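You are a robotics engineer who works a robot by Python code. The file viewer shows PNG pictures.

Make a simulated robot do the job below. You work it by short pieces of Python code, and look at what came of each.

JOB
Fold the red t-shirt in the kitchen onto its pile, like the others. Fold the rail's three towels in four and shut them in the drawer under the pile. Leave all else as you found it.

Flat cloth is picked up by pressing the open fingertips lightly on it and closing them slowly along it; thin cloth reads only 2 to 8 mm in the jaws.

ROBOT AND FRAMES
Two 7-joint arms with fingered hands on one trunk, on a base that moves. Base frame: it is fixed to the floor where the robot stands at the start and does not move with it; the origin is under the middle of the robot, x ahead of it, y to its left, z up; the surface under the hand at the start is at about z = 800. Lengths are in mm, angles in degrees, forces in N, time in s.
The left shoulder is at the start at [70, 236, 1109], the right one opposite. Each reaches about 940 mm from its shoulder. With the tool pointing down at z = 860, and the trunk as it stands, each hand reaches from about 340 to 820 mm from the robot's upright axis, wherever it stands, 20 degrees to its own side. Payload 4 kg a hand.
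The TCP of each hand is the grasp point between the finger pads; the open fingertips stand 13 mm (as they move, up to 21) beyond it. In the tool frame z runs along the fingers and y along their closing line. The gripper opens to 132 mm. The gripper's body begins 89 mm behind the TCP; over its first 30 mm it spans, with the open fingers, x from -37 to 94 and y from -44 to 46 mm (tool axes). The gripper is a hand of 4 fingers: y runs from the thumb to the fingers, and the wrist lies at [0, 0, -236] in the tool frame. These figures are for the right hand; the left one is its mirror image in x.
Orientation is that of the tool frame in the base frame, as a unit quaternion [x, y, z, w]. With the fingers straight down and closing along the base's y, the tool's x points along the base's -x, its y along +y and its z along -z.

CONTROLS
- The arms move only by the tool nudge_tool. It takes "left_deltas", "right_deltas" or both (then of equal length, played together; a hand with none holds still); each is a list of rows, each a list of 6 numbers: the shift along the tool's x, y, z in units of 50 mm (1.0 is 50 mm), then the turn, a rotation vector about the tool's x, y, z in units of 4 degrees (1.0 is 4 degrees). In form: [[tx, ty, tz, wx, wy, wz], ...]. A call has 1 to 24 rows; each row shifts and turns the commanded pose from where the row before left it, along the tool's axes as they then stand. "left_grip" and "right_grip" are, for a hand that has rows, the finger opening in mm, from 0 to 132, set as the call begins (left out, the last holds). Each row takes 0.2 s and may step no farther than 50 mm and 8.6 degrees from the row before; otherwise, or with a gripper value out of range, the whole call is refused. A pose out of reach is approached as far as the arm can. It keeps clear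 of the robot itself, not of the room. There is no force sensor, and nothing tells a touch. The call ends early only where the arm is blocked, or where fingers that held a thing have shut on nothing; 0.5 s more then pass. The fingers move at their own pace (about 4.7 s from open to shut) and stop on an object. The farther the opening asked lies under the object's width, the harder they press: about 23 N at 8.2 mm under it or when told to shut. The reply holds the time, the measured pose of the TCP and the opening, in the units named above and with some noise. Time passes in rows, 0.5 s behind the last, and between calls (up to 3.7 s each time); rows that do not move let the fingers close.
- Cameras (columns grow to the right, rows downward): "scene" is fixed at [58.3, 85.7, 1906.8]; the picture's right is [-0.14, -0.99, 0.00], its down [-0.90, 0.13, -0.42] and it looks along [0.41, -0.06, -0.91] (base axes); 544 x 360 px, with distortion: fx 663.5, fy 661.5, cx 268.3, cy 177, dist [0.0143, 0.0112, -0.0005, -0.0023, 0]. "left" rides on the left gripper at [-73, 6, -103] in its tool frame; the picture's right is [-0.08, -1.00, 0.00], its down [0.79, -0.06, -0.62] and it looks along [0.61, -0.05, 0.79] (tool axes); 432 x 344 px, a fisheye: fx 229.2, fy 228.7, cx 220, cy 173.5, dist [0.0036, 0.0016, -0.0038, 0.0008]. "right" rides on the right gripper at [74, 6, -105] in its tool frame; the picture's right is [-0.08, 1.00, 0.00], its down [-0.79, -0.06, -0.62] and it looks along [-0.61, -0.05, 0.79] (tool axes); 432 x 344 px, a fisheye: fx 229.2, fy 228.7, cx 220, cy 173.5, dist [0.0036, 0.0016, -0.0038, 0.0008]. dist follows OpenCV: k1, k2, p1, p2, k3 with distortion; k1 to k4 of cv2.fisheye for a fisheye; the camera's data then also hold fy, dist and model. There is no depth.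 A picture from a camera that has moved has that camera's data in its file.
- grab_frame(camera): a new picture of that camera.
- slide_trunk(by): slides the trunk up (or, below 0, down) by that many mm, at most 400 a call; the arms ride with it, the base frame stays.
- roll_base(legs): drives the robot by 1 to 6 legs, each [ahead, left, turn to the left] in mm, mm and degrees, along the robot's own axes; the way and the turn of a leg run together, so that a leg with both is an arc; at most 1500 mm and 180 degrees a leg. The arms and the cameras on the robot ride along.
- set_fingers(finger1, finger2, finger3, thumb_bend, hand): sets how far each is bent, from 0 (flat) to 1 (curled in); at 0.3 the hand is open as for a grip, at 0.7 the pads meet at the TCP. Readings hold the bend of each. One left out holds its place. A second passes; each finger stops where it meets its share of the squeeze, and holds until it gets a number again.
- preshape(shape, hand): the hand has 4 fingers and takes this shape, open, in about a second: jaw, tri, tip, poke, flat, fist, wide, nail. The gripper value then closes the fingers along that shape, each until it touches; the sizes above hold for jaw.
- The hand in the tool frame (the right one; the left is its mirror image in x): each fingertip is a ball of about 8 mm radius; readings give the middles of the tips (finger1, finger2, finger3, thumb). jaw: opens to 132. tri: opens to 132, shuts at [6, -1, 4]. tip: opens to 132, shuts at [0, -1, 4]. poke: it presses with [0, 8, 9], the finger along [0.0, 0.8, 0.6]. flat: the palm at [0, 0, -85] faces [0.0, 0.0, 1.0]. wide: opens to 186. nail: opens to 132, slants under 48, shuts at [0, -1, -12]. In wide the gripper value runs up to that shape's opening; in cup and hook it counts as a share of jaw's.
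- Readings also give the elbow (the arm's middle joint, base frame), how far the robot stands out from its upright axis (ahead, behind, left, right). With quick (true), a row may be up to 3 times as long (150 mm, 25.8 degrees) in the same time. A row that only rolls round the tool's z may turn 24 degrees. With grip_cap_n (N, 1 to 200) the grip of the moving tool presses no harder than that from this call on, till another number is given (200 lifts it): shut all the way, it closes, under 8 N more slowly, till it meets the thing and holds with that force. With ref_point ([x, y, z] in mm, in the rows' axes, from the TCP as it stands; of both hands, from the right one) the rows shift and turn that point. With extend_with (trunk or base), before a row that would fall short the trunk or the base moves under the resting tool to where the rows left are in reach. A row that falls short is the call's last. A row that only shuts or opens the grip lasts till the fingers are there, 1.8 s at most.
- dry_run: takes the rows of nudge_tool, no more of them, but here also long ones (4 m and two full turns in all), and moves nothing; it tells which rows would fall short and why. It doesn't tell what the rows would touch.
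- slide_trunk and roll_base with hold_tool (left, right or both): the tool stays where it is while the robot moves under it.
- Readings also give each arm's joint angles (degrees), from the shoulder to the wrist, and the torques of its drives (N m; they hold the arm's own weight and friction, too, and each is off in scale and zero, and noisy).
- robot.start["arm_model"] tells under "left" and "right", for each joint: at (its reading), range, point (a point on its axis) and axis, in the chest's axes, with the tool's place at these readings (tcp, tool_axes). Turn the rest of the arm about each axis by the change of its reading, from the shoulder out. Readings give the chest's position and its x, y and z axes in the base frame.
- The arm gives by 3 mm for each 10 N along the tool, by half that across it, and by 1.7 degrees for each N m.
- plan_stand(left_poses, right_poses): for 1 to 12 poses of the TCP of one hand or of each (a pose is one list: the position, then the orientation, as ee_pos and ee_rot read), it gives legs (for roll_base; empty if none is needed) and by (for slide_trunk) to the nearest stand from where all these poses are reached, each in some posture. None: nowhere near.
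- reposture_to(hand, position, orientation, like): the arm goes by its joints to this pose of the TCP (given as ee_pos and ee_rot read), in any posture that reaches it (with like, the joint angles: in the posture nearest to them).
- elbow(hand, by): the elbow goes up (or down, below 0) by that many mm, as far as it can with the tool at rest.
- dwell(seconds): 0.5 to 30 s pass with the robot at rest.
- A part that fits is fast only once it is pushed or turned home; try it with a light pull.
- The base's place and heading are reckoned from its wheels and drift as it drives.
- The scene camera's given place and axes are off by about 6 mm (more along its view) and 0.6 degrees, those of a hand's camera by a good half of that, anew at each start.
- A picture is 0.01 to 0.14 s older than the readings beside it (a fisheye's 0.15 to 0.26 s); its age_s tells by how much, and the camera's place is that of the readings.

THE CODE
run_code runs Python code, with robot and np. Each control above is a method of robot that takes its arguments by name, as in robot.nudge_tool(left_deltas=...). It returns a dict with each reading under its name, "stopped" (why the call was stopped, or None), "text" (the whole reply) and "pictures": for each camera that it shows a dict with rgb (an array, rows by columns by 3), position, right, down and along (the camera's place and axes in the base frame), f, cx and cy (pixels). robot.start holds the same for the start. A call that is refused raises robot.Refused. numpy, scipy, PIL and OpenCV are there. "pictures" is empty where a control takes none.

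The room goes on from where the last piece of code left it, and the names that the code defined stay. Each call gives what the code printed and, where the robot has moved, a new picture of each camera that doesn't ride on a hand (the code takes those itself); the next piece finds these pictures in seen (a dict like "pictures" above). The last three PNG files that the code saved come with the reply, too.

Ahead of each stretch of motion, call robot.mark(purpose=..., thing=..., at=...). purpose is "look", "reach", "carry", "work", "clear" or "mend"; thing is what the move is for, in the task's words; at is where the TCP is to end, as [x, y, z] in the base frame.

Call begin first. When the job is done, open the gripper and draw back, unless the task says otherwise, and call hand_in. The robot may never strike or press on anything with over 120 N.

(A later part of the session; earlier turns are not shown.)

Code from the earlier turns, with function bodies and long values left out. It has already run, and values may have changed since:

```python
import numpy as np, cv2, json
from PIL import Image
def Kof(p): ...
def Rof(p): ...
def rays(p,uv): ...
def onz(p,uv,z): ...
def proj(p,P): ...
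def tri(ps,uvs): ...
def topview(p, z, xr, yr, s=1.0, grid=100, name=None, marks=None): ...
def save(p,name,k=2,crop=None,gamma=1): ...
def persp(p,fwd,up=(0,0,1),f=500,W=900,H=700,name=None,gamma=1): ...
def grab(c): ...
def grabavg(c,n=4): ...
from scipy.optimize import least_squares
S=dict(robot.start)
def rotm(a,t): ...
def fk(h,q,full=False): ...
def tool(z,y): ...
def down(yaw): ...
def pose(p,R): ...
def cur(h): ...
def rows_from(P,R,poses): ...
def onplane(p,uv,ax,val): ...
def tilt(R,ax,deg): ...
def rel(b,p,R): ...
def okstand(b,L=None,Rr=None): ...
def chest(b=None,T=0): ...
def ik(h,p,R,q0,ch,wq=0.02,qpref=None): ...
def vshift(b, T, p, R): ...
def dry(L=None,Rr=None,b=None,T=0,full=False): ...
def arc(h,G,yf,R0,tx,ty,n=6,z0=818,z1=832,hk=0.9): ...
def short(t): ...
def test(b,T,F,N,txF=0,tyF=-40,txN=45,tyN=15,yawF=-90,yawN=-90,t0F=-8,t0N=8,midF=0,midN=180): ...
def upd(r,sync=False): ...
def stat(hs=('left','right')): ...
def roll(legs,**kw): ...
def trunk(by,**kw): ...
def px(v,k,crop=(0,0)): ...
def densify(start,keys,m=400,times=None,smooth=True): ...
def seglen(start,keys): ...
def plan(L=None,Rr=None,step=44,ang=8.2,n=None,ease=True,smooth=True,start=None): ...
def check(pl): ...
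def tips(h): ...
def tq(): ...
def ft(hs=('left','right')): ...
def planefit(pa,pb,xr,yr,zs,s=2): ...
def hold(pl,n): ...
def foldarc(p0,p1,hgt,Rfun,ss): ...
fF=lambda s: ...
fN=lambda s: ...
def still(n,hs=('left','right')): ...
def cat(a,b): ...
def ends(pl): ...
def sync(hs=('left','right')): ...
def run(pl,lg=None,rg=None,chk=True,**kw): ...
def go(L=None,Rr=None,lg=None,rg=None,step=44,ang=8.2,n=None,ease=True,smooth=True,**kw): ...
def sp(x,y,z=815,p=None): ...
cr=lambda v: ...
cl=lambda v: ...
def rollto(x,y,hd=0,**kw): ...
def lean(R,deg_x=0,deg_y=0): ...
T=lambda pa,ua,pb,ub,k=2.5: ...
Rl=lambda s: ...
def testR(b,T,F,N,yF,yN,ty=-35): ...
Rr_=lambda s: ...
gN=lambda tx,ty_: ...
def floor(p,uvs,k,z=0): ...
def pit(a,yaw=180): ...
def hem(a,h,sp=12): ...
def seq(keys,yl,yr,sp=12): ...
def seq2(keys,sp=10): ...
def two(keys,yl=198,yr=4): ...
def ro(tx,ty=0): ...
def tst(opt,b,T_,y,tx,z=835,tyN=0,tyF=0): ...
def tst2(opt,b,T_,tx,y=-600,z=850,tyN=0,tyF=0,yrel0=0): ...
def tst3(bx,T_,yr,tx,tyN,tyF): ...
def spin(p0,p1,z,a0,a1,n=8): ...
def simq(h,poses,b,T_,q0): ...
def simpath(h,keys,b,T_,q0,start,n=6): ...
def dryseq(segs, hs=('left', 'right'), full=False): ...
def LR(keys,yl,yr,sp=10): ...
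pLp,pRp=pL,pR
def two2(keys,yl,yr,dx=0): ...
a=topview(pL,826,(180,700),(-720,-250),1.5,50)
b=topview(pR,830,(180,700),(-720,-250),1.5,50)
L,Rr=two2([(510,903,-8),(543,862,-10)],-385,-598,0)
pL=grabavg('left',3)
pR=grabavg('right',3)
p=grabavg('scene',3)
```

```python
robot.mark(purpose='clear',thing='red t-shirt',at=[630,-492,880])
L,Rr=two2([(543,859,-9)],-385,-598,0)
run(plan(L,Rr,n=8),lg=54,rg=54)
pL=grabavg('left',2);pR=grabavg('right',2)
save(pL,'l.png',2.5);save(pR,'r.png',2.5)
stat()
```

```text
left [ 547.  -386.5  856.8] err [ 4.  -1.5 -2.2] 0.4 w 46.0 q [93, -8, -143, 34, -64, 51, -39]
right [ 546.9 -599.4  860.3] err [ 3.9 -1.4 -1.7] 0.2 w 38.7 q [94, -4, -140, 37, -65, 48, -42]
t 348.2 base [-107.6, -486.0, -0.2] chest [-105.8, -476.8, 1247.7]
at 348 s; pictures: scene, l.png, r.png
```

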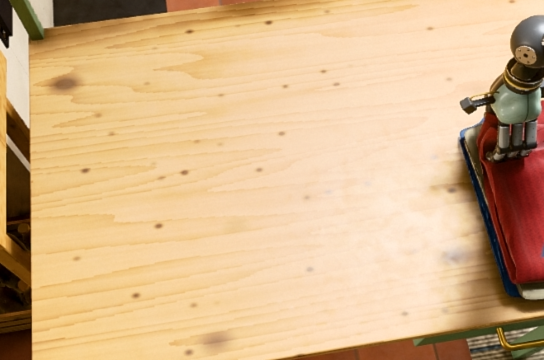

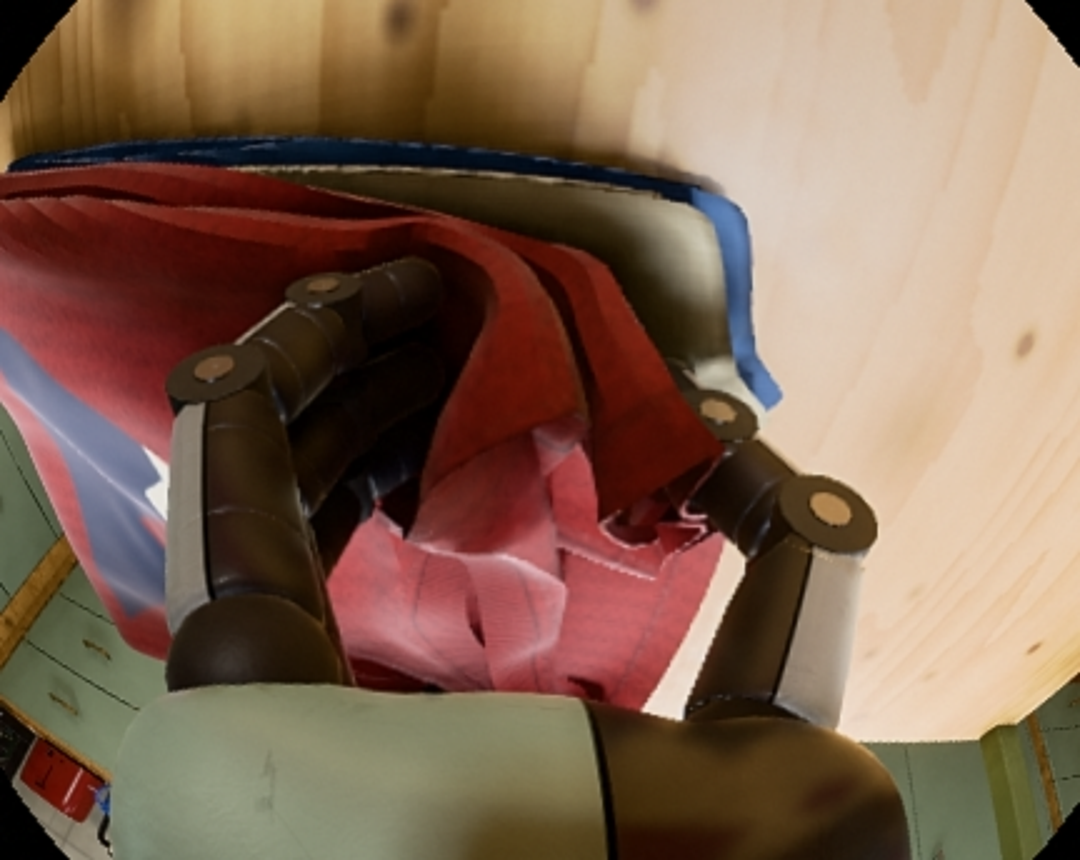

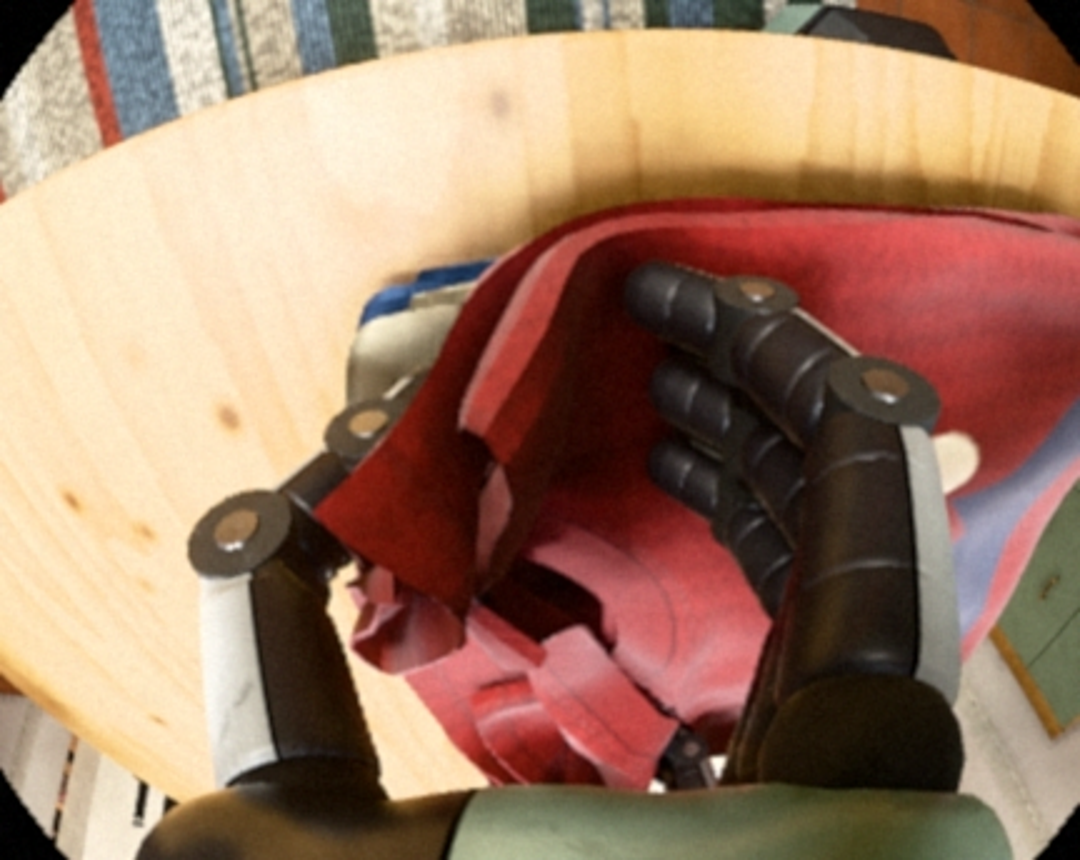

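```python
L,Rr=two2([(575,864,-2),(615,866,10),(640,872,18),(645,930,24),(630,985,26)],-385,-598,0)
go(L,Rr,step=22)
stat()
pL=grabavg('left',3);pR=grabavg('right',3)
save(pL,'l.png',2.5);save(pR,'r.png',2.5)
a=topview(pL,840,(200,700),(-720,-250),1.5,50);b=topview(pR,845,(200,700),(-720,-250),1.5,50)
Image.fromarray(np.hstack([a,b])).save('t.png')
```

```text
left [ 633.6 -386.   982.3] err [ 3.6 -1.  -2.7] 0.5 w 53.6 q [107, 14, -120, 72, -56, 2, -33]
right [ 634.4 -599.5  986. ] err [ 4.4 -1.5 -2. ] 0.1 w 53.8 q [108, 18, -119, 74, -55, 2, -35]
t 351.7 base [-107.6, -486.0, -0.2] chest [-105.6, -476.7, 1248.1]
at 352 s; pictures: scene, l.png, r.png, t.png
```

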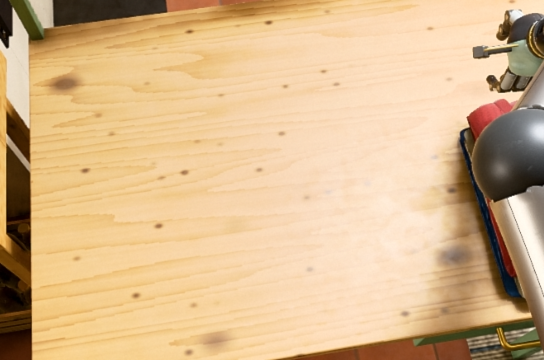

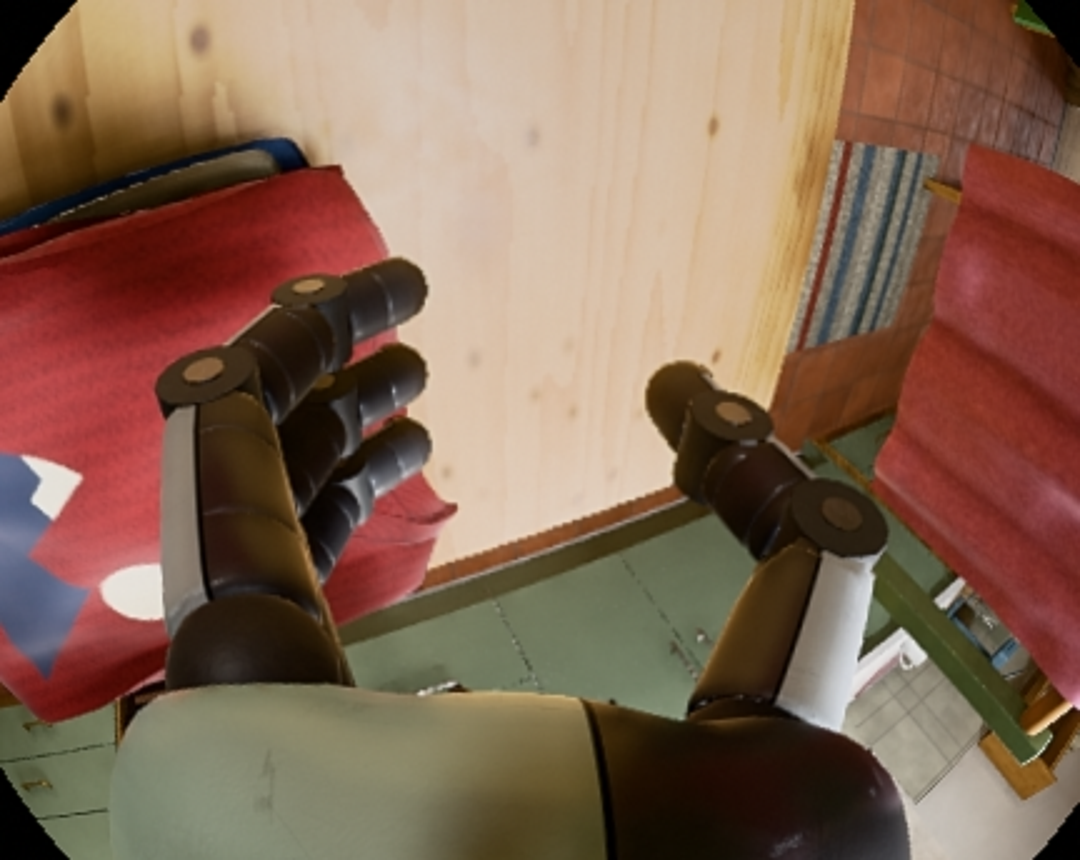

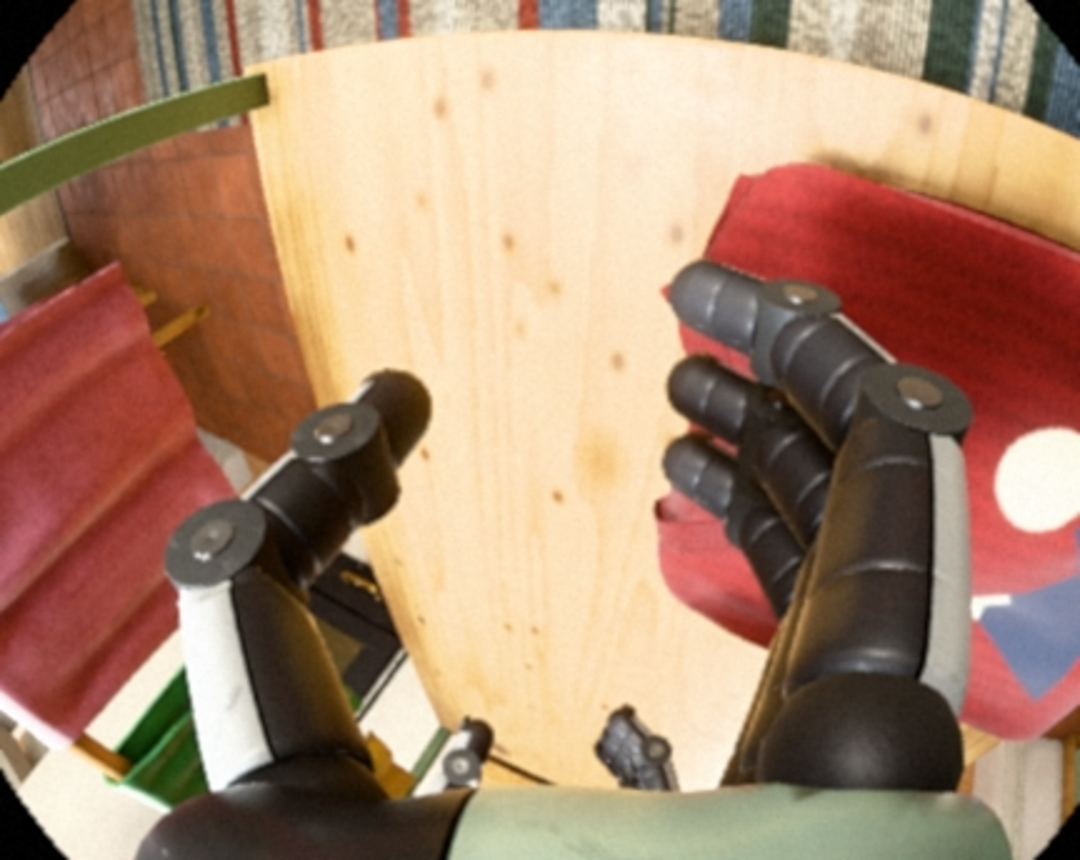

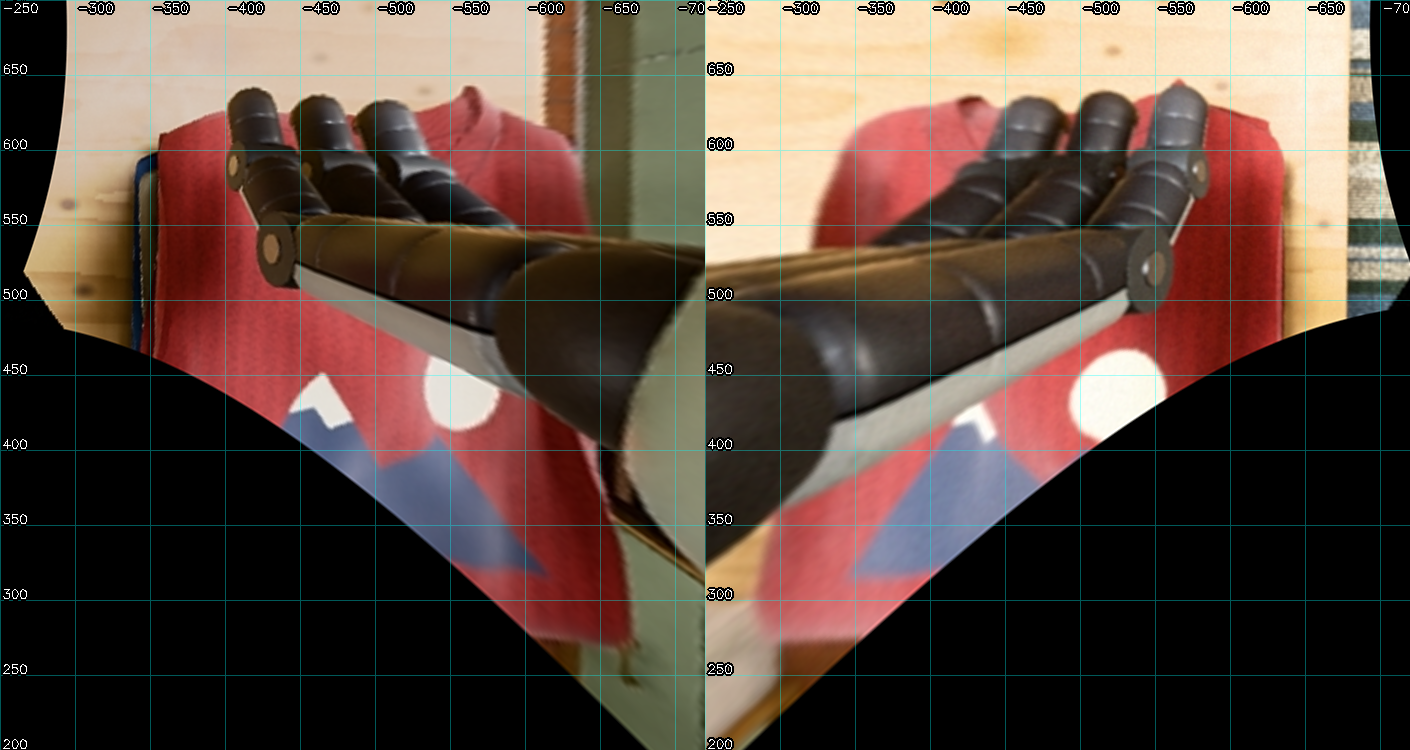

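```python
pL1,pR1=pL,pR
a=persp(pL1,(1,-.45,0),f=420,W=800,H=800,name='l.png')
b=persp(pR1,(1,.55,0),f=420,W=800,H=800,name='r.png')
c=persp(pLp,(1,0,-.2),f=700,W=800,H=700); d=persp(pRp,(1,.4,-.2),f=700,W=800,H=700)
Image.fromarray(np.hstack([c['rgb'],d['rgb']])).save('t.png')
print(pL1['position'],pR1['position'])
```

```text
[ 589.6 -309.8 1073.1] [ 588.3 -677.6 1077.3]
at 352 s; pictures: l.png, r.png, t.png
```

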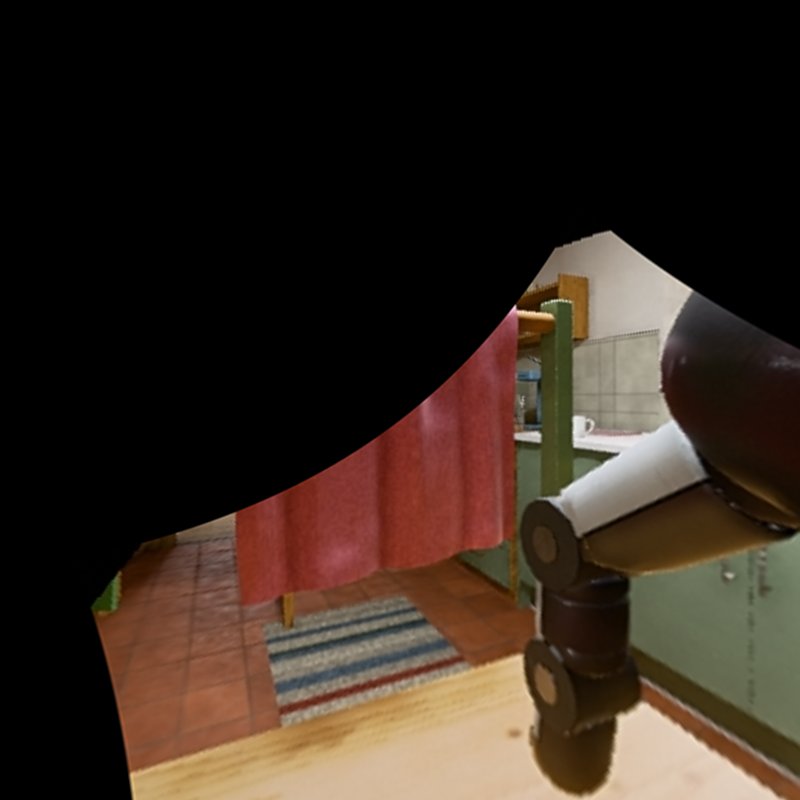

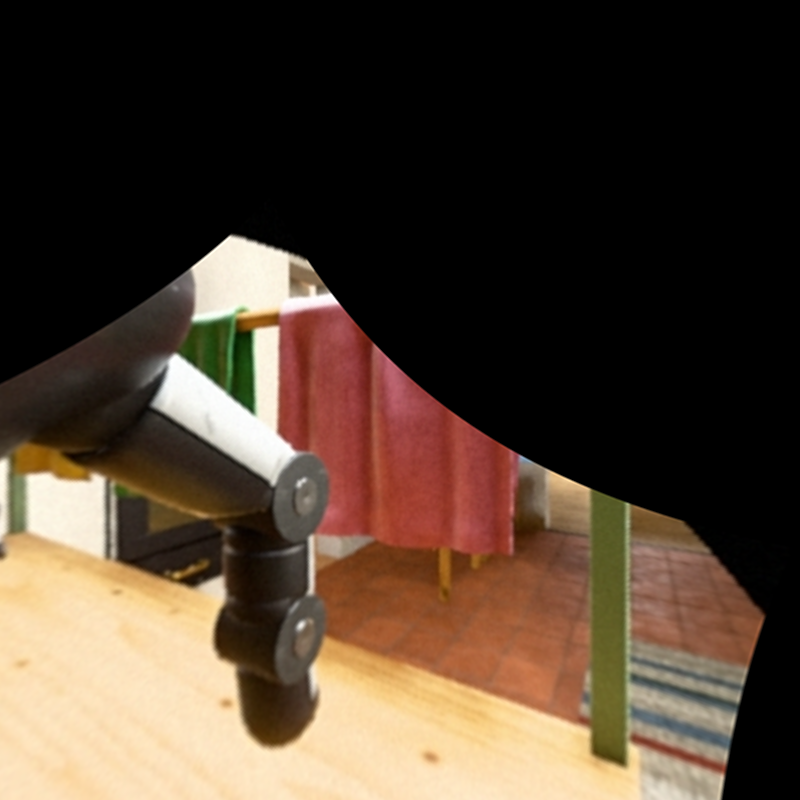

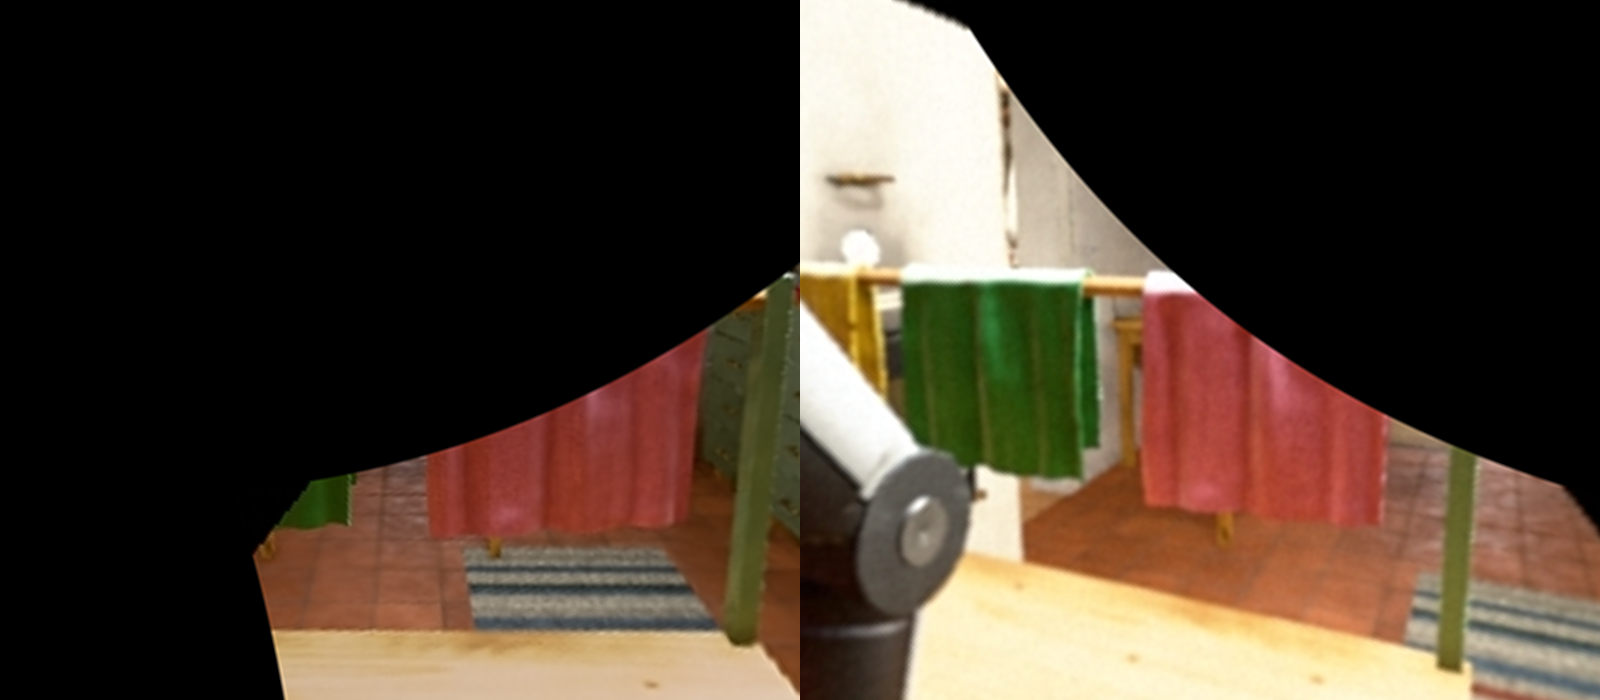

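```python
print('LL',tri([a,c,d],[(241,605),(428,537),(345,503)]))
print('LR',tri([a,b,c,d],[(505,542),(513,556),(690,522),(583,525)]))
print('post base',tri([b,c,d],[(609,762),(742,642),(651,667)]))
print('post top',tri([a,c],[(557,302),(781,275)]))
for x in (935,945,955):
    print(x,'rail a',onplane(a,[(535,311),(535,331),(517,307)],0,x).tolist(),'b',onplane(b,[(270,309),(270,325),(285,298)],0,x).tolist(),'d',onplane(d,[(320,279),(320,297),(348,272)],0,x).tolist())
print('green front LR',onplane(d,[(282,480)],0,928),'rear',onplane(d,[(300,448)],0,962),'top',onplane(d,[(288,270),(105,266)],0,945))
```

```text
LL (array([ 940.3, -332.3,  920.4]), [7.1, 4.1, 10.8])
LR (array([ 944.5, -594.1,  937.5]), [13.3, 8.9, 9.6, 10.4])
post base (array([ 941.1, -666.3,  804.1]), [3.3, 7.1, 7.4])
post top (array([ 955.5, -674.1, 1184.6]), [1.9, 1.9])
935 rail a [[935.0, -621.0, 1167.0], [935.0, -621.0, 1146.0], [935.0, -598.0, 1169.0]] b [[935.0, -318.0, 1181.0], [935.0, -318.0, 1162.0], [935.0, -341.0, 1190.0]] d [[935.0, -311.0, 1186.0], [935.0, -311.0, 1166.0], [935.0, -345.0, 1194.0]]
945 rail a [[945.0, -630.0, 1170.0], [945.0, -630.0, 1148.0], [945.0, -606.0, 1172.0]] b [[945.0, -308.0, 1184.0], [945.0, -308.0, 1165.0], [945.0, -332.0, 1194.0]] d [[945.0, -306.0, 1185.0], [945.0, -306.0, 1165.0], [945.0, -340.0, 1193.0]]
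955 rail a [[955.0, -639.0, 1172.0], [955.0, -639.0, 1150.0], [955.0, -614.0, 1175.0]] b [[955.0, -298.0, 1187.0], [955.0, -298.0, 1167.0], [955.0, -322.0, 1197.0]] d [[955.0, -301.0, 1184.0], [955.0, -300.0, 1164.0], [955.0, -335.0, 1193.0]]
green front LR [[ 928. -260.  954.]] rear [[ 962. -265.  982.]] top [[ 945. -266. 1194.]
 [ 945.   -4. 1192.]]
at 352 s; pictures: none, as the robot has not moved
```

```python
def P2(keys,yl,yr,dz=3):
    return {'left':[((x,yl,z),pit(a)) for x,z,a in keys],'right':[((x,yr,z+dz),pit(a)) for x,z,a in keys]}
for bx in (150,180,200):
  for T_ in (250,310):
    for pa in (10,20,30):
        print(bx,T_,pa,dryseq([((bx,-360,0),T_,P2([(790,1275,30),(900,1250,pa),(945,1165,pa),(945,1260,pa),(800,1330,pa)],-372,-567))]))
```

```text
150 250 10 ["l:2,3,4,5 the arm would meet the robot's b 24.0/4.0", 'r:3,4,5 joint 3 at its end (1 is at the  84.0/0.0']
150 250 20 ['l:3,4,5 joint 3 at its end (1 is at the  37.0/0.0']
150 250 30 ['every row is in reach']
150 310 10 ['l:2,3,4,5 joint 3 at its end (1 is at the  14.0/2.0', 'r:3,4 joint 3 at its end (1 is at the  25.0/0.0']
150 310 20 ['l:3,4 joint 3 at its end (1 is at the  22.0/0.0']
150 310 30 ['every row is in reach']
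180 250 10 ['l:2,3,4,5 joint 3 at its end (1 is at the  7.0/1.0', 'r:4 joint 3 at its end (1 is at the  48.0/0.0']
180 250 20 ['l:4 joint 3 at its end (1 is at the  12.0/0.0']
180 250 30 ['every row is in reach']
180 310 10 ['l:3,4,5 joint 3 at its end (1 is at the  72.0/0.0']
180 310 20 ['every row is in reach']
180 310 30 ['every row is in reach']
200 250 10 ['l:3,4,5 joint 3 at its end (1 is at the  37.0/0.0']
200 250 20 ['every row is in reach']
200 250 30 ['every row is in reach']
200 310 10 ['l:3,4 joint 3 at its end (1 is at the  13.0/0.0']
200 310 20 ['every row is in reach']
200 310 30 ['every row is in reach']
at 352 s; pictures: scene
```

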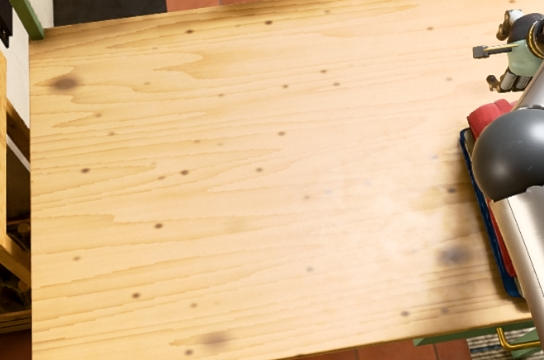

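```python
robot.mark(purpose='reach',thing='pink towel',at=[800,-470,1275])
trunk(165)
bx,by,bh=S['robot x, y, heading']
off=np.array([bx-170,by+350,0])
go([(np.array((790,-372,1265))+off,pit(40))],[(np.array((790,-567,1268))+off,pit(40))],lg=70,rg=70)
pL=grabavg('left',3);pR=grabavg('right',3)
pL2,pR2=pL,pR
a=topview(pL,850,(200,700),(-720,-250),1.5,50);b=topview(pR,855,(200,700),(-720,-250),1.5,50)
Image.fromarray(np.hstack([a,b])).save('t.png')
roll([[85,-350-by,-bh],[170-bx-85,0,0]])
stat()
pL=grabavg('left',3);pR=grabavg('right',3)
save(pL,'l.png',2.5);save(pR,'r.png',2.5)
```

```text
STOPPED: stopped in leg 2: the robot was blocked (the scanner: something stands in the base's way); the commanded pose is now the measured one
left [ 761.2 -367.7 1263.9] err [0. 0. 0.] 0.0 w 69.2 q [123, 3, -110, 100, -72, -10, 6]
right [ 763.8 -562.7 1267.7] err [0. 0. 0.] 0.0 w 68.4 q [128, 49, -118, 120, -63, -16, -22]
t 362.9 base [144.7, -344.5, 0.1] chest [151.7, -329.8, 1413.6]
at 363 s; pictures: scene, t.png, l.png, r.png
```

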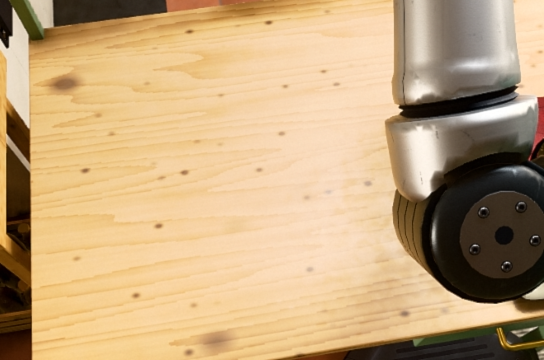

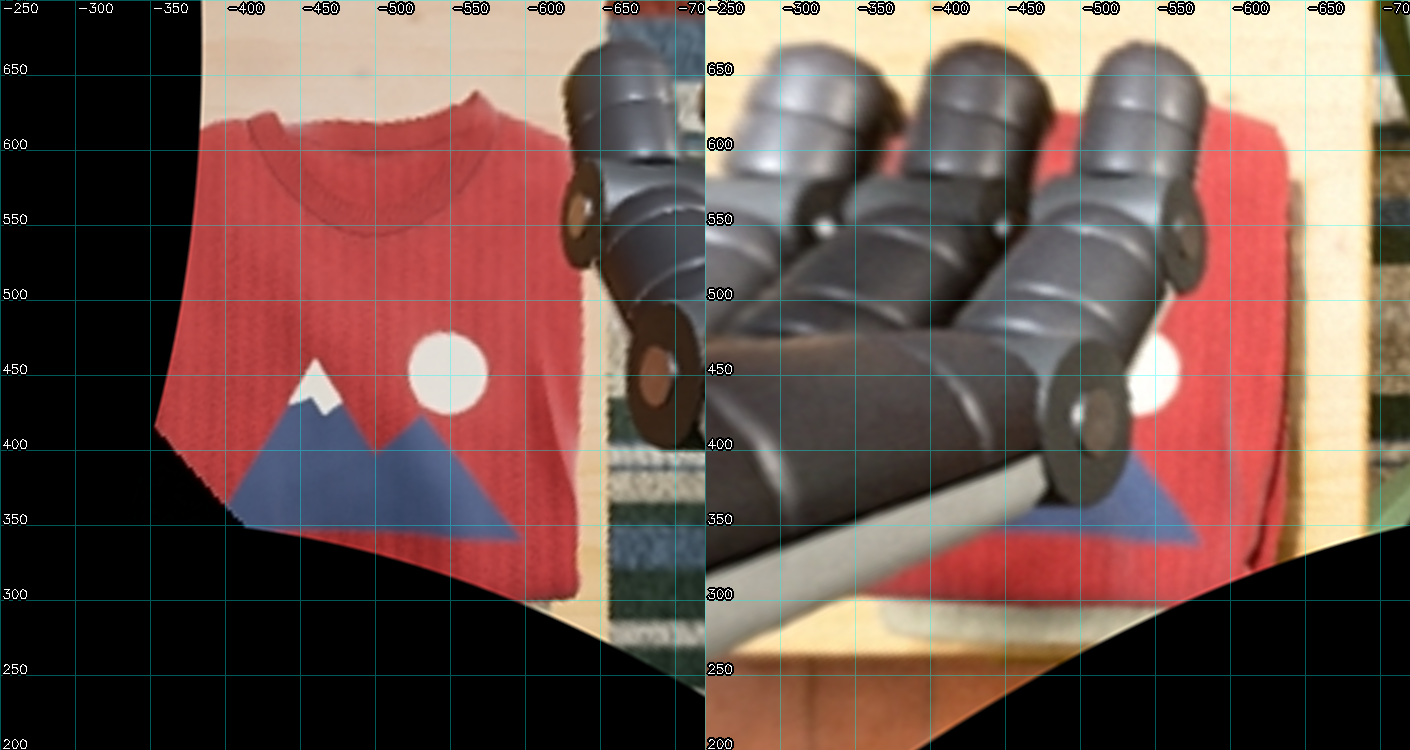

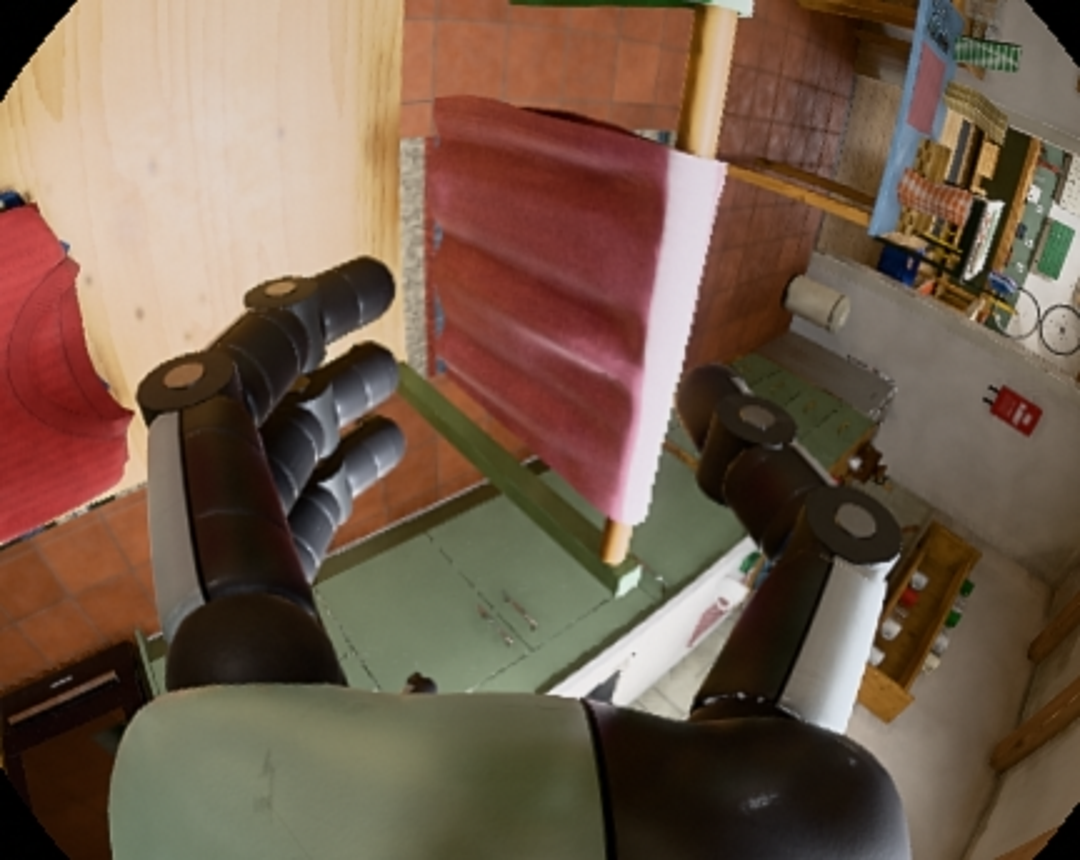

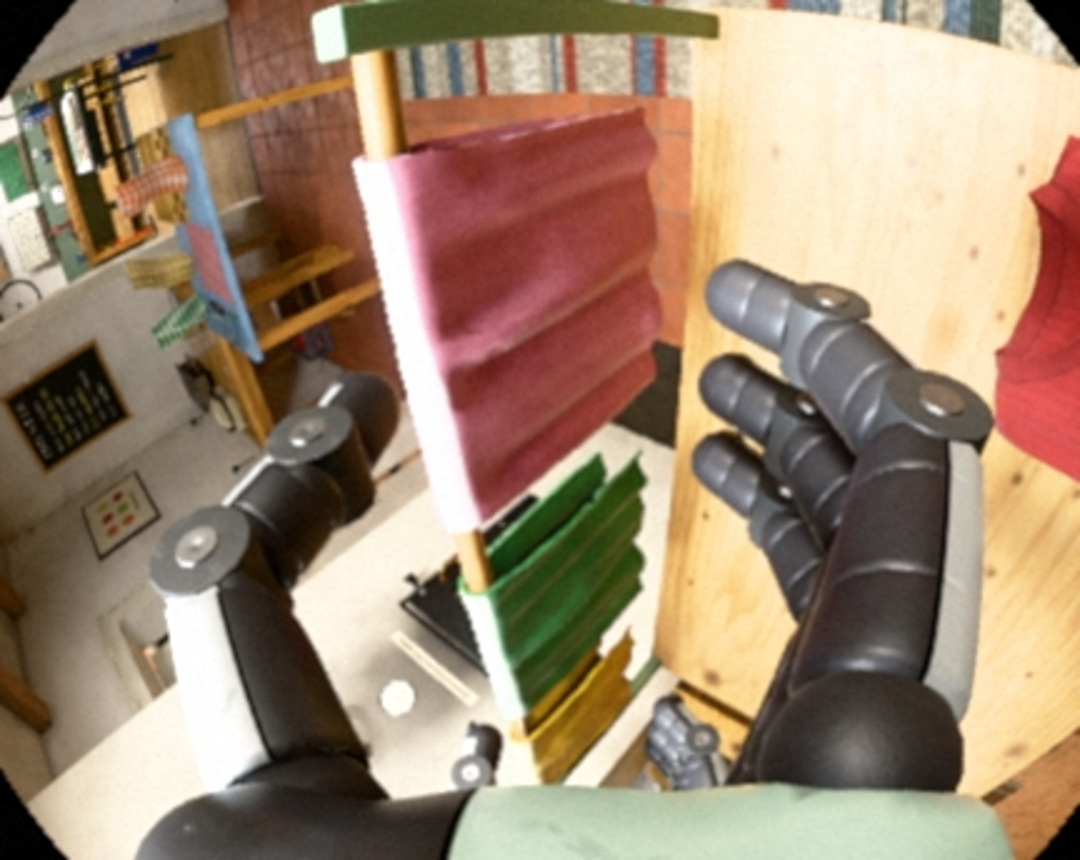

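```python
pL3,pR3=pL,pR
print(pL['position'],pR['position'],S['chest axes'])
print('top-left',T(pL,(698,156),pR,(464,532)),'top-right',T(pL,(629,523),pR,(380,158)))
print('LL',T(pL,(434,99),pR,(655,378)),'LR',T(pL,(437,372),pR,(642,108)))
for x in (935,945,955):
    print(x,'L',onplane(pL,[px(u,2.5) for u in [(681,100),(725,100),(700,156),(668,148),(728,164),(603,545),(629,545)]],0,x).tolist())
    print(x,'R',onplane(pR,[px(u,2.5) for u in [(358,110),(401,110),(380,158),(408,155),(355,160),(460,555),(487,555)]],0,x).tolist())
print('green front',onplane(pR,[px((641,453),2.5)],0,930),'rear',onplane(pR,[px((601,453),2.5)],0,962))
save(pL,'l.png',6,(160,0,320,110),.8);save(pR,'r.png',6,(120,0,290,100),.8)
```

```text
[ 690.8 -295.6 1340. ] [ 691.4 -637.5 1343.7] [[1.0, -0.001, -0.0036], [0.0009, 0.9999, -0.0123], [0.0036, 0.0123, 0.9999]]
top-left (array([ 930.4, -336.6, 1181.6]), [7.0, 7.0]) top-right (array([ 939.3, -595.5, 1177.9]), [5.5, 5.5])
LL (array([ 927. , -334.2,  932.8]), [5.1, 5.1]) LR (array([ 932.5, -589. ,  934.7]), [10.7, 10.7])
935 L [[935.0, -311.0, 1154.0], [935.0, -306.0, 1180.0], [935.0, -338.0, 1171.0], [935.0, -338.0, 1150.0], [935.0, -337.0, 1188.0], [935.0, -636.0, 1155.0], [935.0, -614.0, 1179.0]]
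935 R [[935.0, -623.0, 1195.0], [935.0, -618.0, 1170.0], [935.0, -597.0, 1187.0], [935.0, -594.0, 1170.0], [935.0, -600.0, 1201.0], [935.0, -318.0, 1196.0], [935.0, -296.0, 1172.0]]
945 L [[945.0, -312.0, 1147.0], [945.0, -307.0, 1174.0], [945.0, -339.0, 1164.0], [945.0, -340.0, 1143.0], [945.0, -339.0, 1182.0], [945.0, -650.0, 1148.0], [945.0, -627.0, 1172.0]]
945 R [[945.0, -622.0, 1189.0], [945.0, -617.0, 1163.0], [945.0, -595.0, 1181.0], [945.0, -592.0, 1163.0], [945.0, -598.0, 1195.0], [945.0, -305.0, 1190.0], [945.0, -282.0, 1165.0]]
955 L [[955.0, -312.0, 1139.0], [955.0, -307.0, 1167.0], [955.0, -341.0, 1157.0], [955.0, -342.0, 1135.0], [955.0, -341.0, 1176.0], [955.0, -664.0, 1140.0], [955.0, -640.0, 1166.0]]
955 R [[955.0, -622.0, 1182.0], [955.0, -616.0, 1156.0], [955.0, -593.0, 1174.0], [955.0, -591.0, 1156.0], [955.0, -596.0, 1190.0], [955.0, -292.0, 1184.0], [955.0, -267.0, 1158.0]]
green front [[ 930. -256.  960.]] rear [[ 962. -259.  986.]]
at 363 s; pictures: l.png, r.png
```

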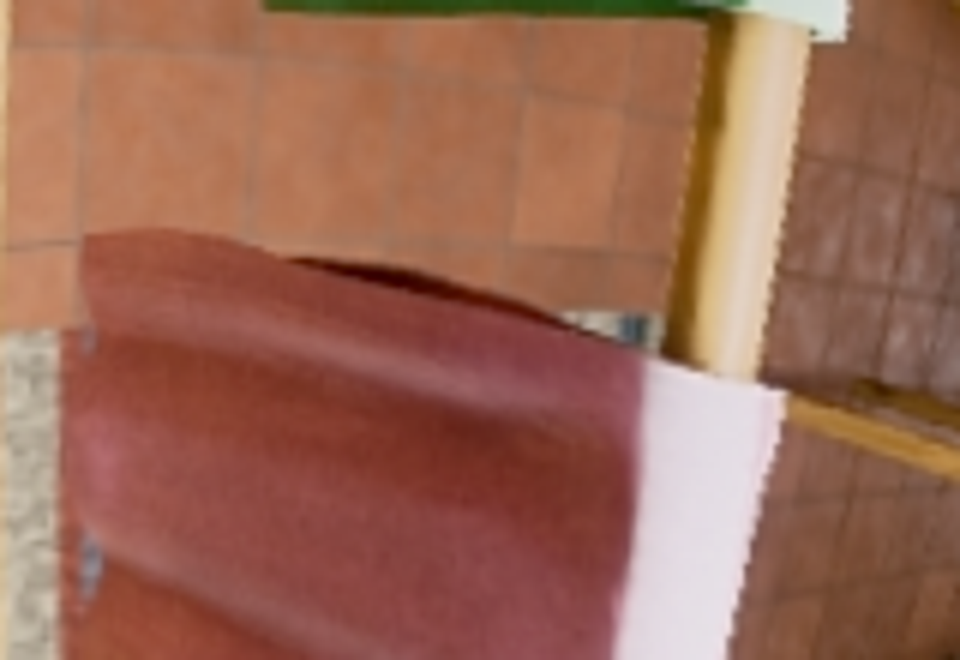

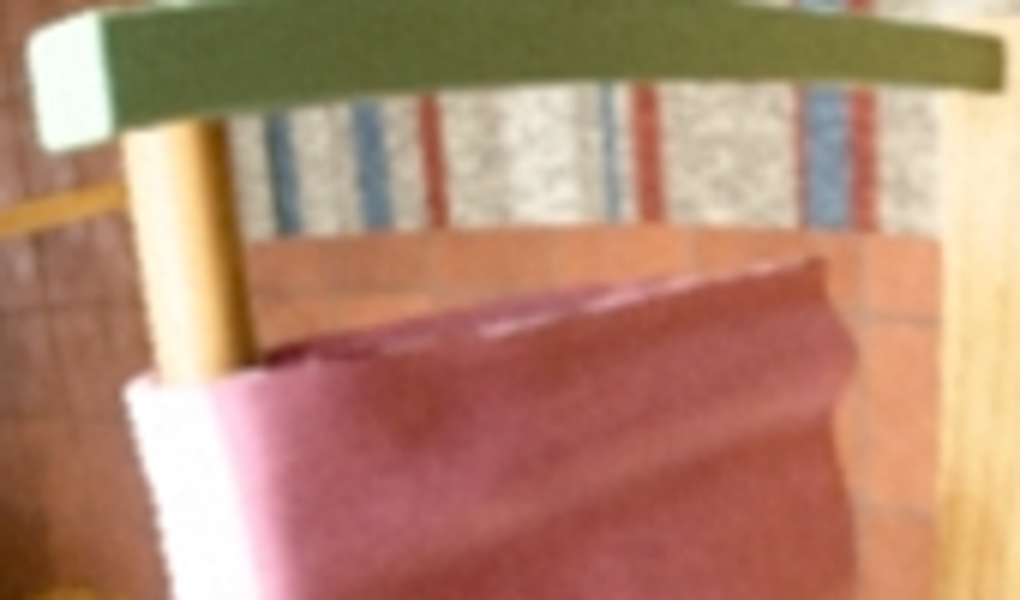

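```python
robot.mark(purpose='reach',thing='pink towel',at=[946,-467,1170])
go([((850,-371,1255),pit(37)),((906,-372,1222),pit(35))],[((850,-562,1262),pit(37)),((906,-561,1230),pit(35))],lg=64,rg=64)
stat()
pL=grabavg('left',3);pR=grabavg('right',3)
save(pL,'l.png',2.5);save(pR,'r.png',2.5)
```

```text
left [ 903.6 -372.7 1223.6] err [-2.4 -0.7  1.6] 0.1 w 64.2 q [112, -6, -117, 60, -61, 0, -21]
right [ 903.1 -561.7 1231.5] err [-2.9 -0.7  1.5] 0.1 w 63.7 q [116, 33, -120, 84, -54, -4, -38]
t 365.4 base [144.7, -344.5, 0.1] chest [152.7, -329.9, 1412.9]
at 365 s; pictures: scene, l.png, r.png
```

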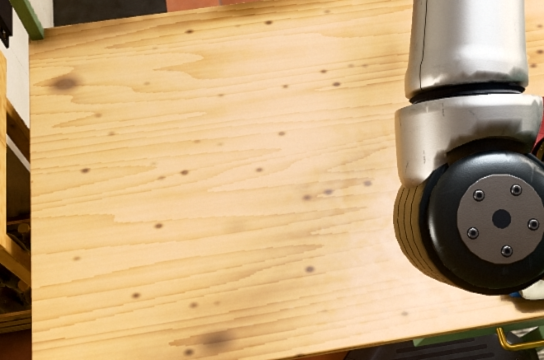

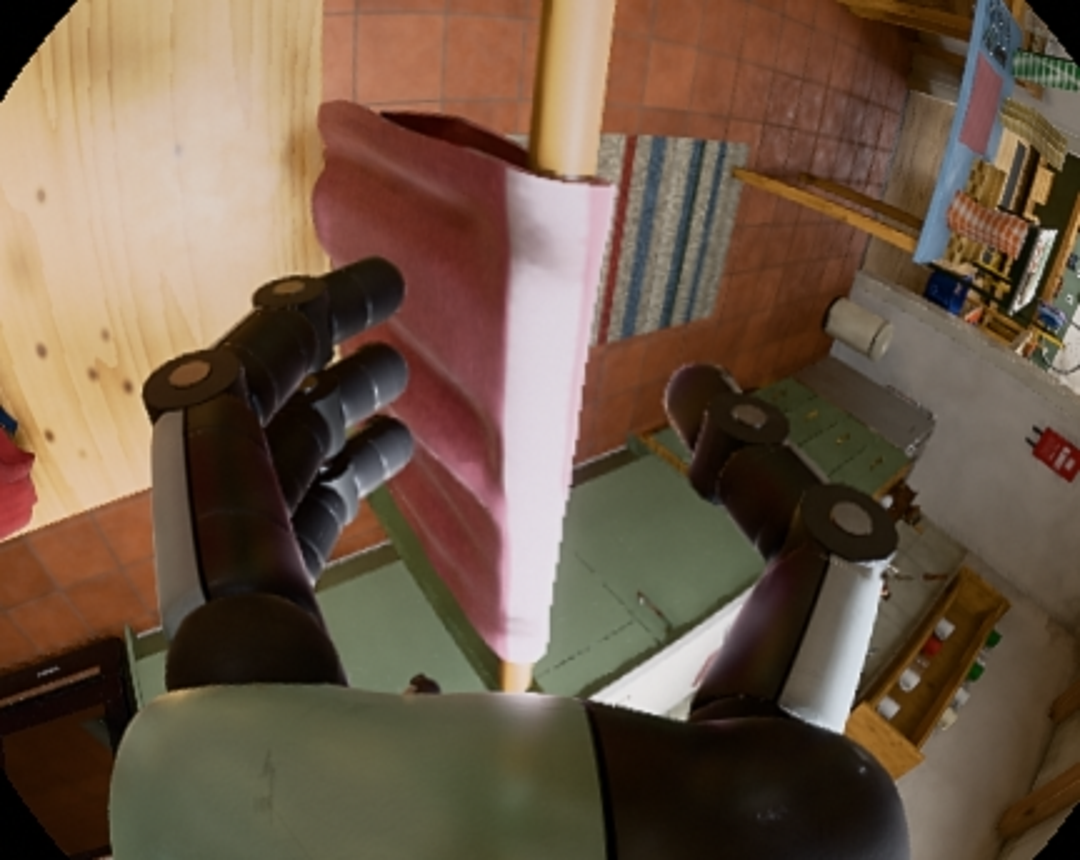

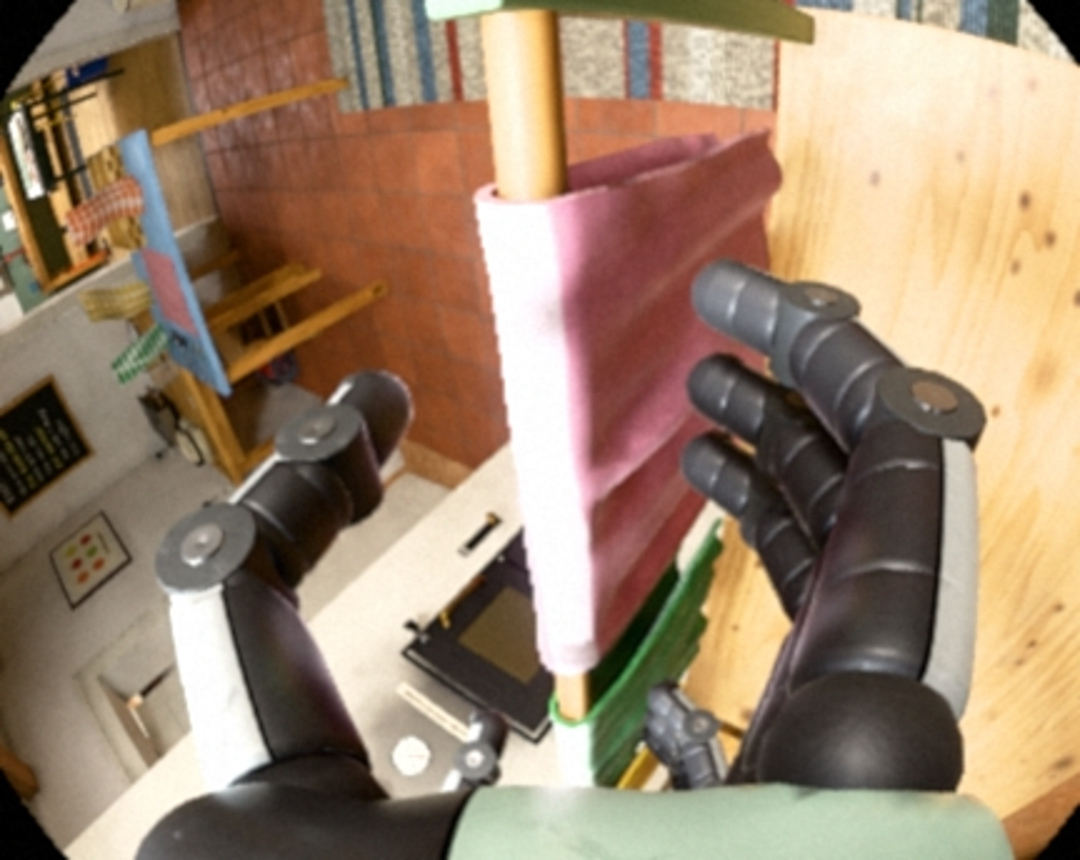

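```python
pL4,pR4=pL,pR
def railfit(obs,r0=None):
    # obs: (pic,(uv a),(uv b)) tangent pixels (2.5x)
    def f(v):
        o=[]
        for p,ua,ub in obs:
            c=np.array(p['position'])[[0,2]]; s=[]
            for u in (ua,ub):
                d=rays(p,[px(u,2.5)])[0][[0,2]]; d/=np.linalg.norm(d)
                w=v[:2]-c; s.append(d[0]*w[1]-d[1]*w[0])
            s.sort(); r=r0 or v[2]
            o+= [s[0]+r,s[1]-r]
        return o
    s=least_squares(f,[945,1170,11.]); return s.x.round(1),s.fun.round(1)
print('L',railfit([(pL3,(681,100),(725,100)),(pL4,(531,130),(602,130))]))
print('R',railfit([(pR3,(358,110),(401,110)),(pR4,(491,140),(565,140))]))
print('L',railfit([(pL4,(531,130),(602,130))],11),railfit([(pL4,(531,130),(602,130))],12))
print('R',railfit([(pR4,(491,140),(565,140))],11),railfit([(pR4,(491,140),(565,140))],12))
print('R front corner',T(pR3,(642,108),pR4,(768,131)),'L front corner',T(pL3,(434,99),pL4,(322,104)))
for x in (955,960,965,970): print(x,onplane(pR4,[px((714,136),2.5)],0,x),onplane(pL4,[px((383,113),2.5)],0,x))
print('edge',T(pL3,(698,156),pL4,(565,179)),T(pR3,(380,158),pR4,(525,201)))
save(pL,'l.png',7,(115,20,260,90),.8);save(pR,'r.png',7,(180,35,325,105),.8)
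```

```text
L (array([ 956.6, 1152.3,   11.5]), array([-0.1,  0.1,  0.1, -0.1]))
R (array([ 944.3, 1176.7,   10.7]), array([ 0.1, -0.1, -0.1,  0.1]))
L (array([ 952.6, 1157.5,   11. ]), array([-0.,  0.])) (array([ 962.8, 1144.1,   11. ]), array([ 0., -0.]))
R (array([ 946.6, 1173.7,   11. ]), array([-0.,  0.])) (array([ 718.3, 1466. ,   11. ]), array([-0.,  0.]))
R front corner (array([ 932.6, -589.8,  955.2]), [1.5, 1.5]) L front corner (array([ 941.2, -335.9,  897.2]), [1.2, 1.2])
955 [[ 955. -586.  992.]] [[ 955. -336.  984.]]
960 [[ 960. -584.  978.]] [[ 960. -338.  970.]]
965 [[ 965. -582.  964.]] [[ 965. -339.  956.]]
970 [[ 970. -580.  950.]] [[ 970. -341.  942.]]
edge (array([ 955.1, -341.3, 1155.8]), [0.0, 0.0]) (array([ 942. , -594.5, 1183.2]), [1.2, 1.2])
at 365 s; pictures: l.png, r.png
```

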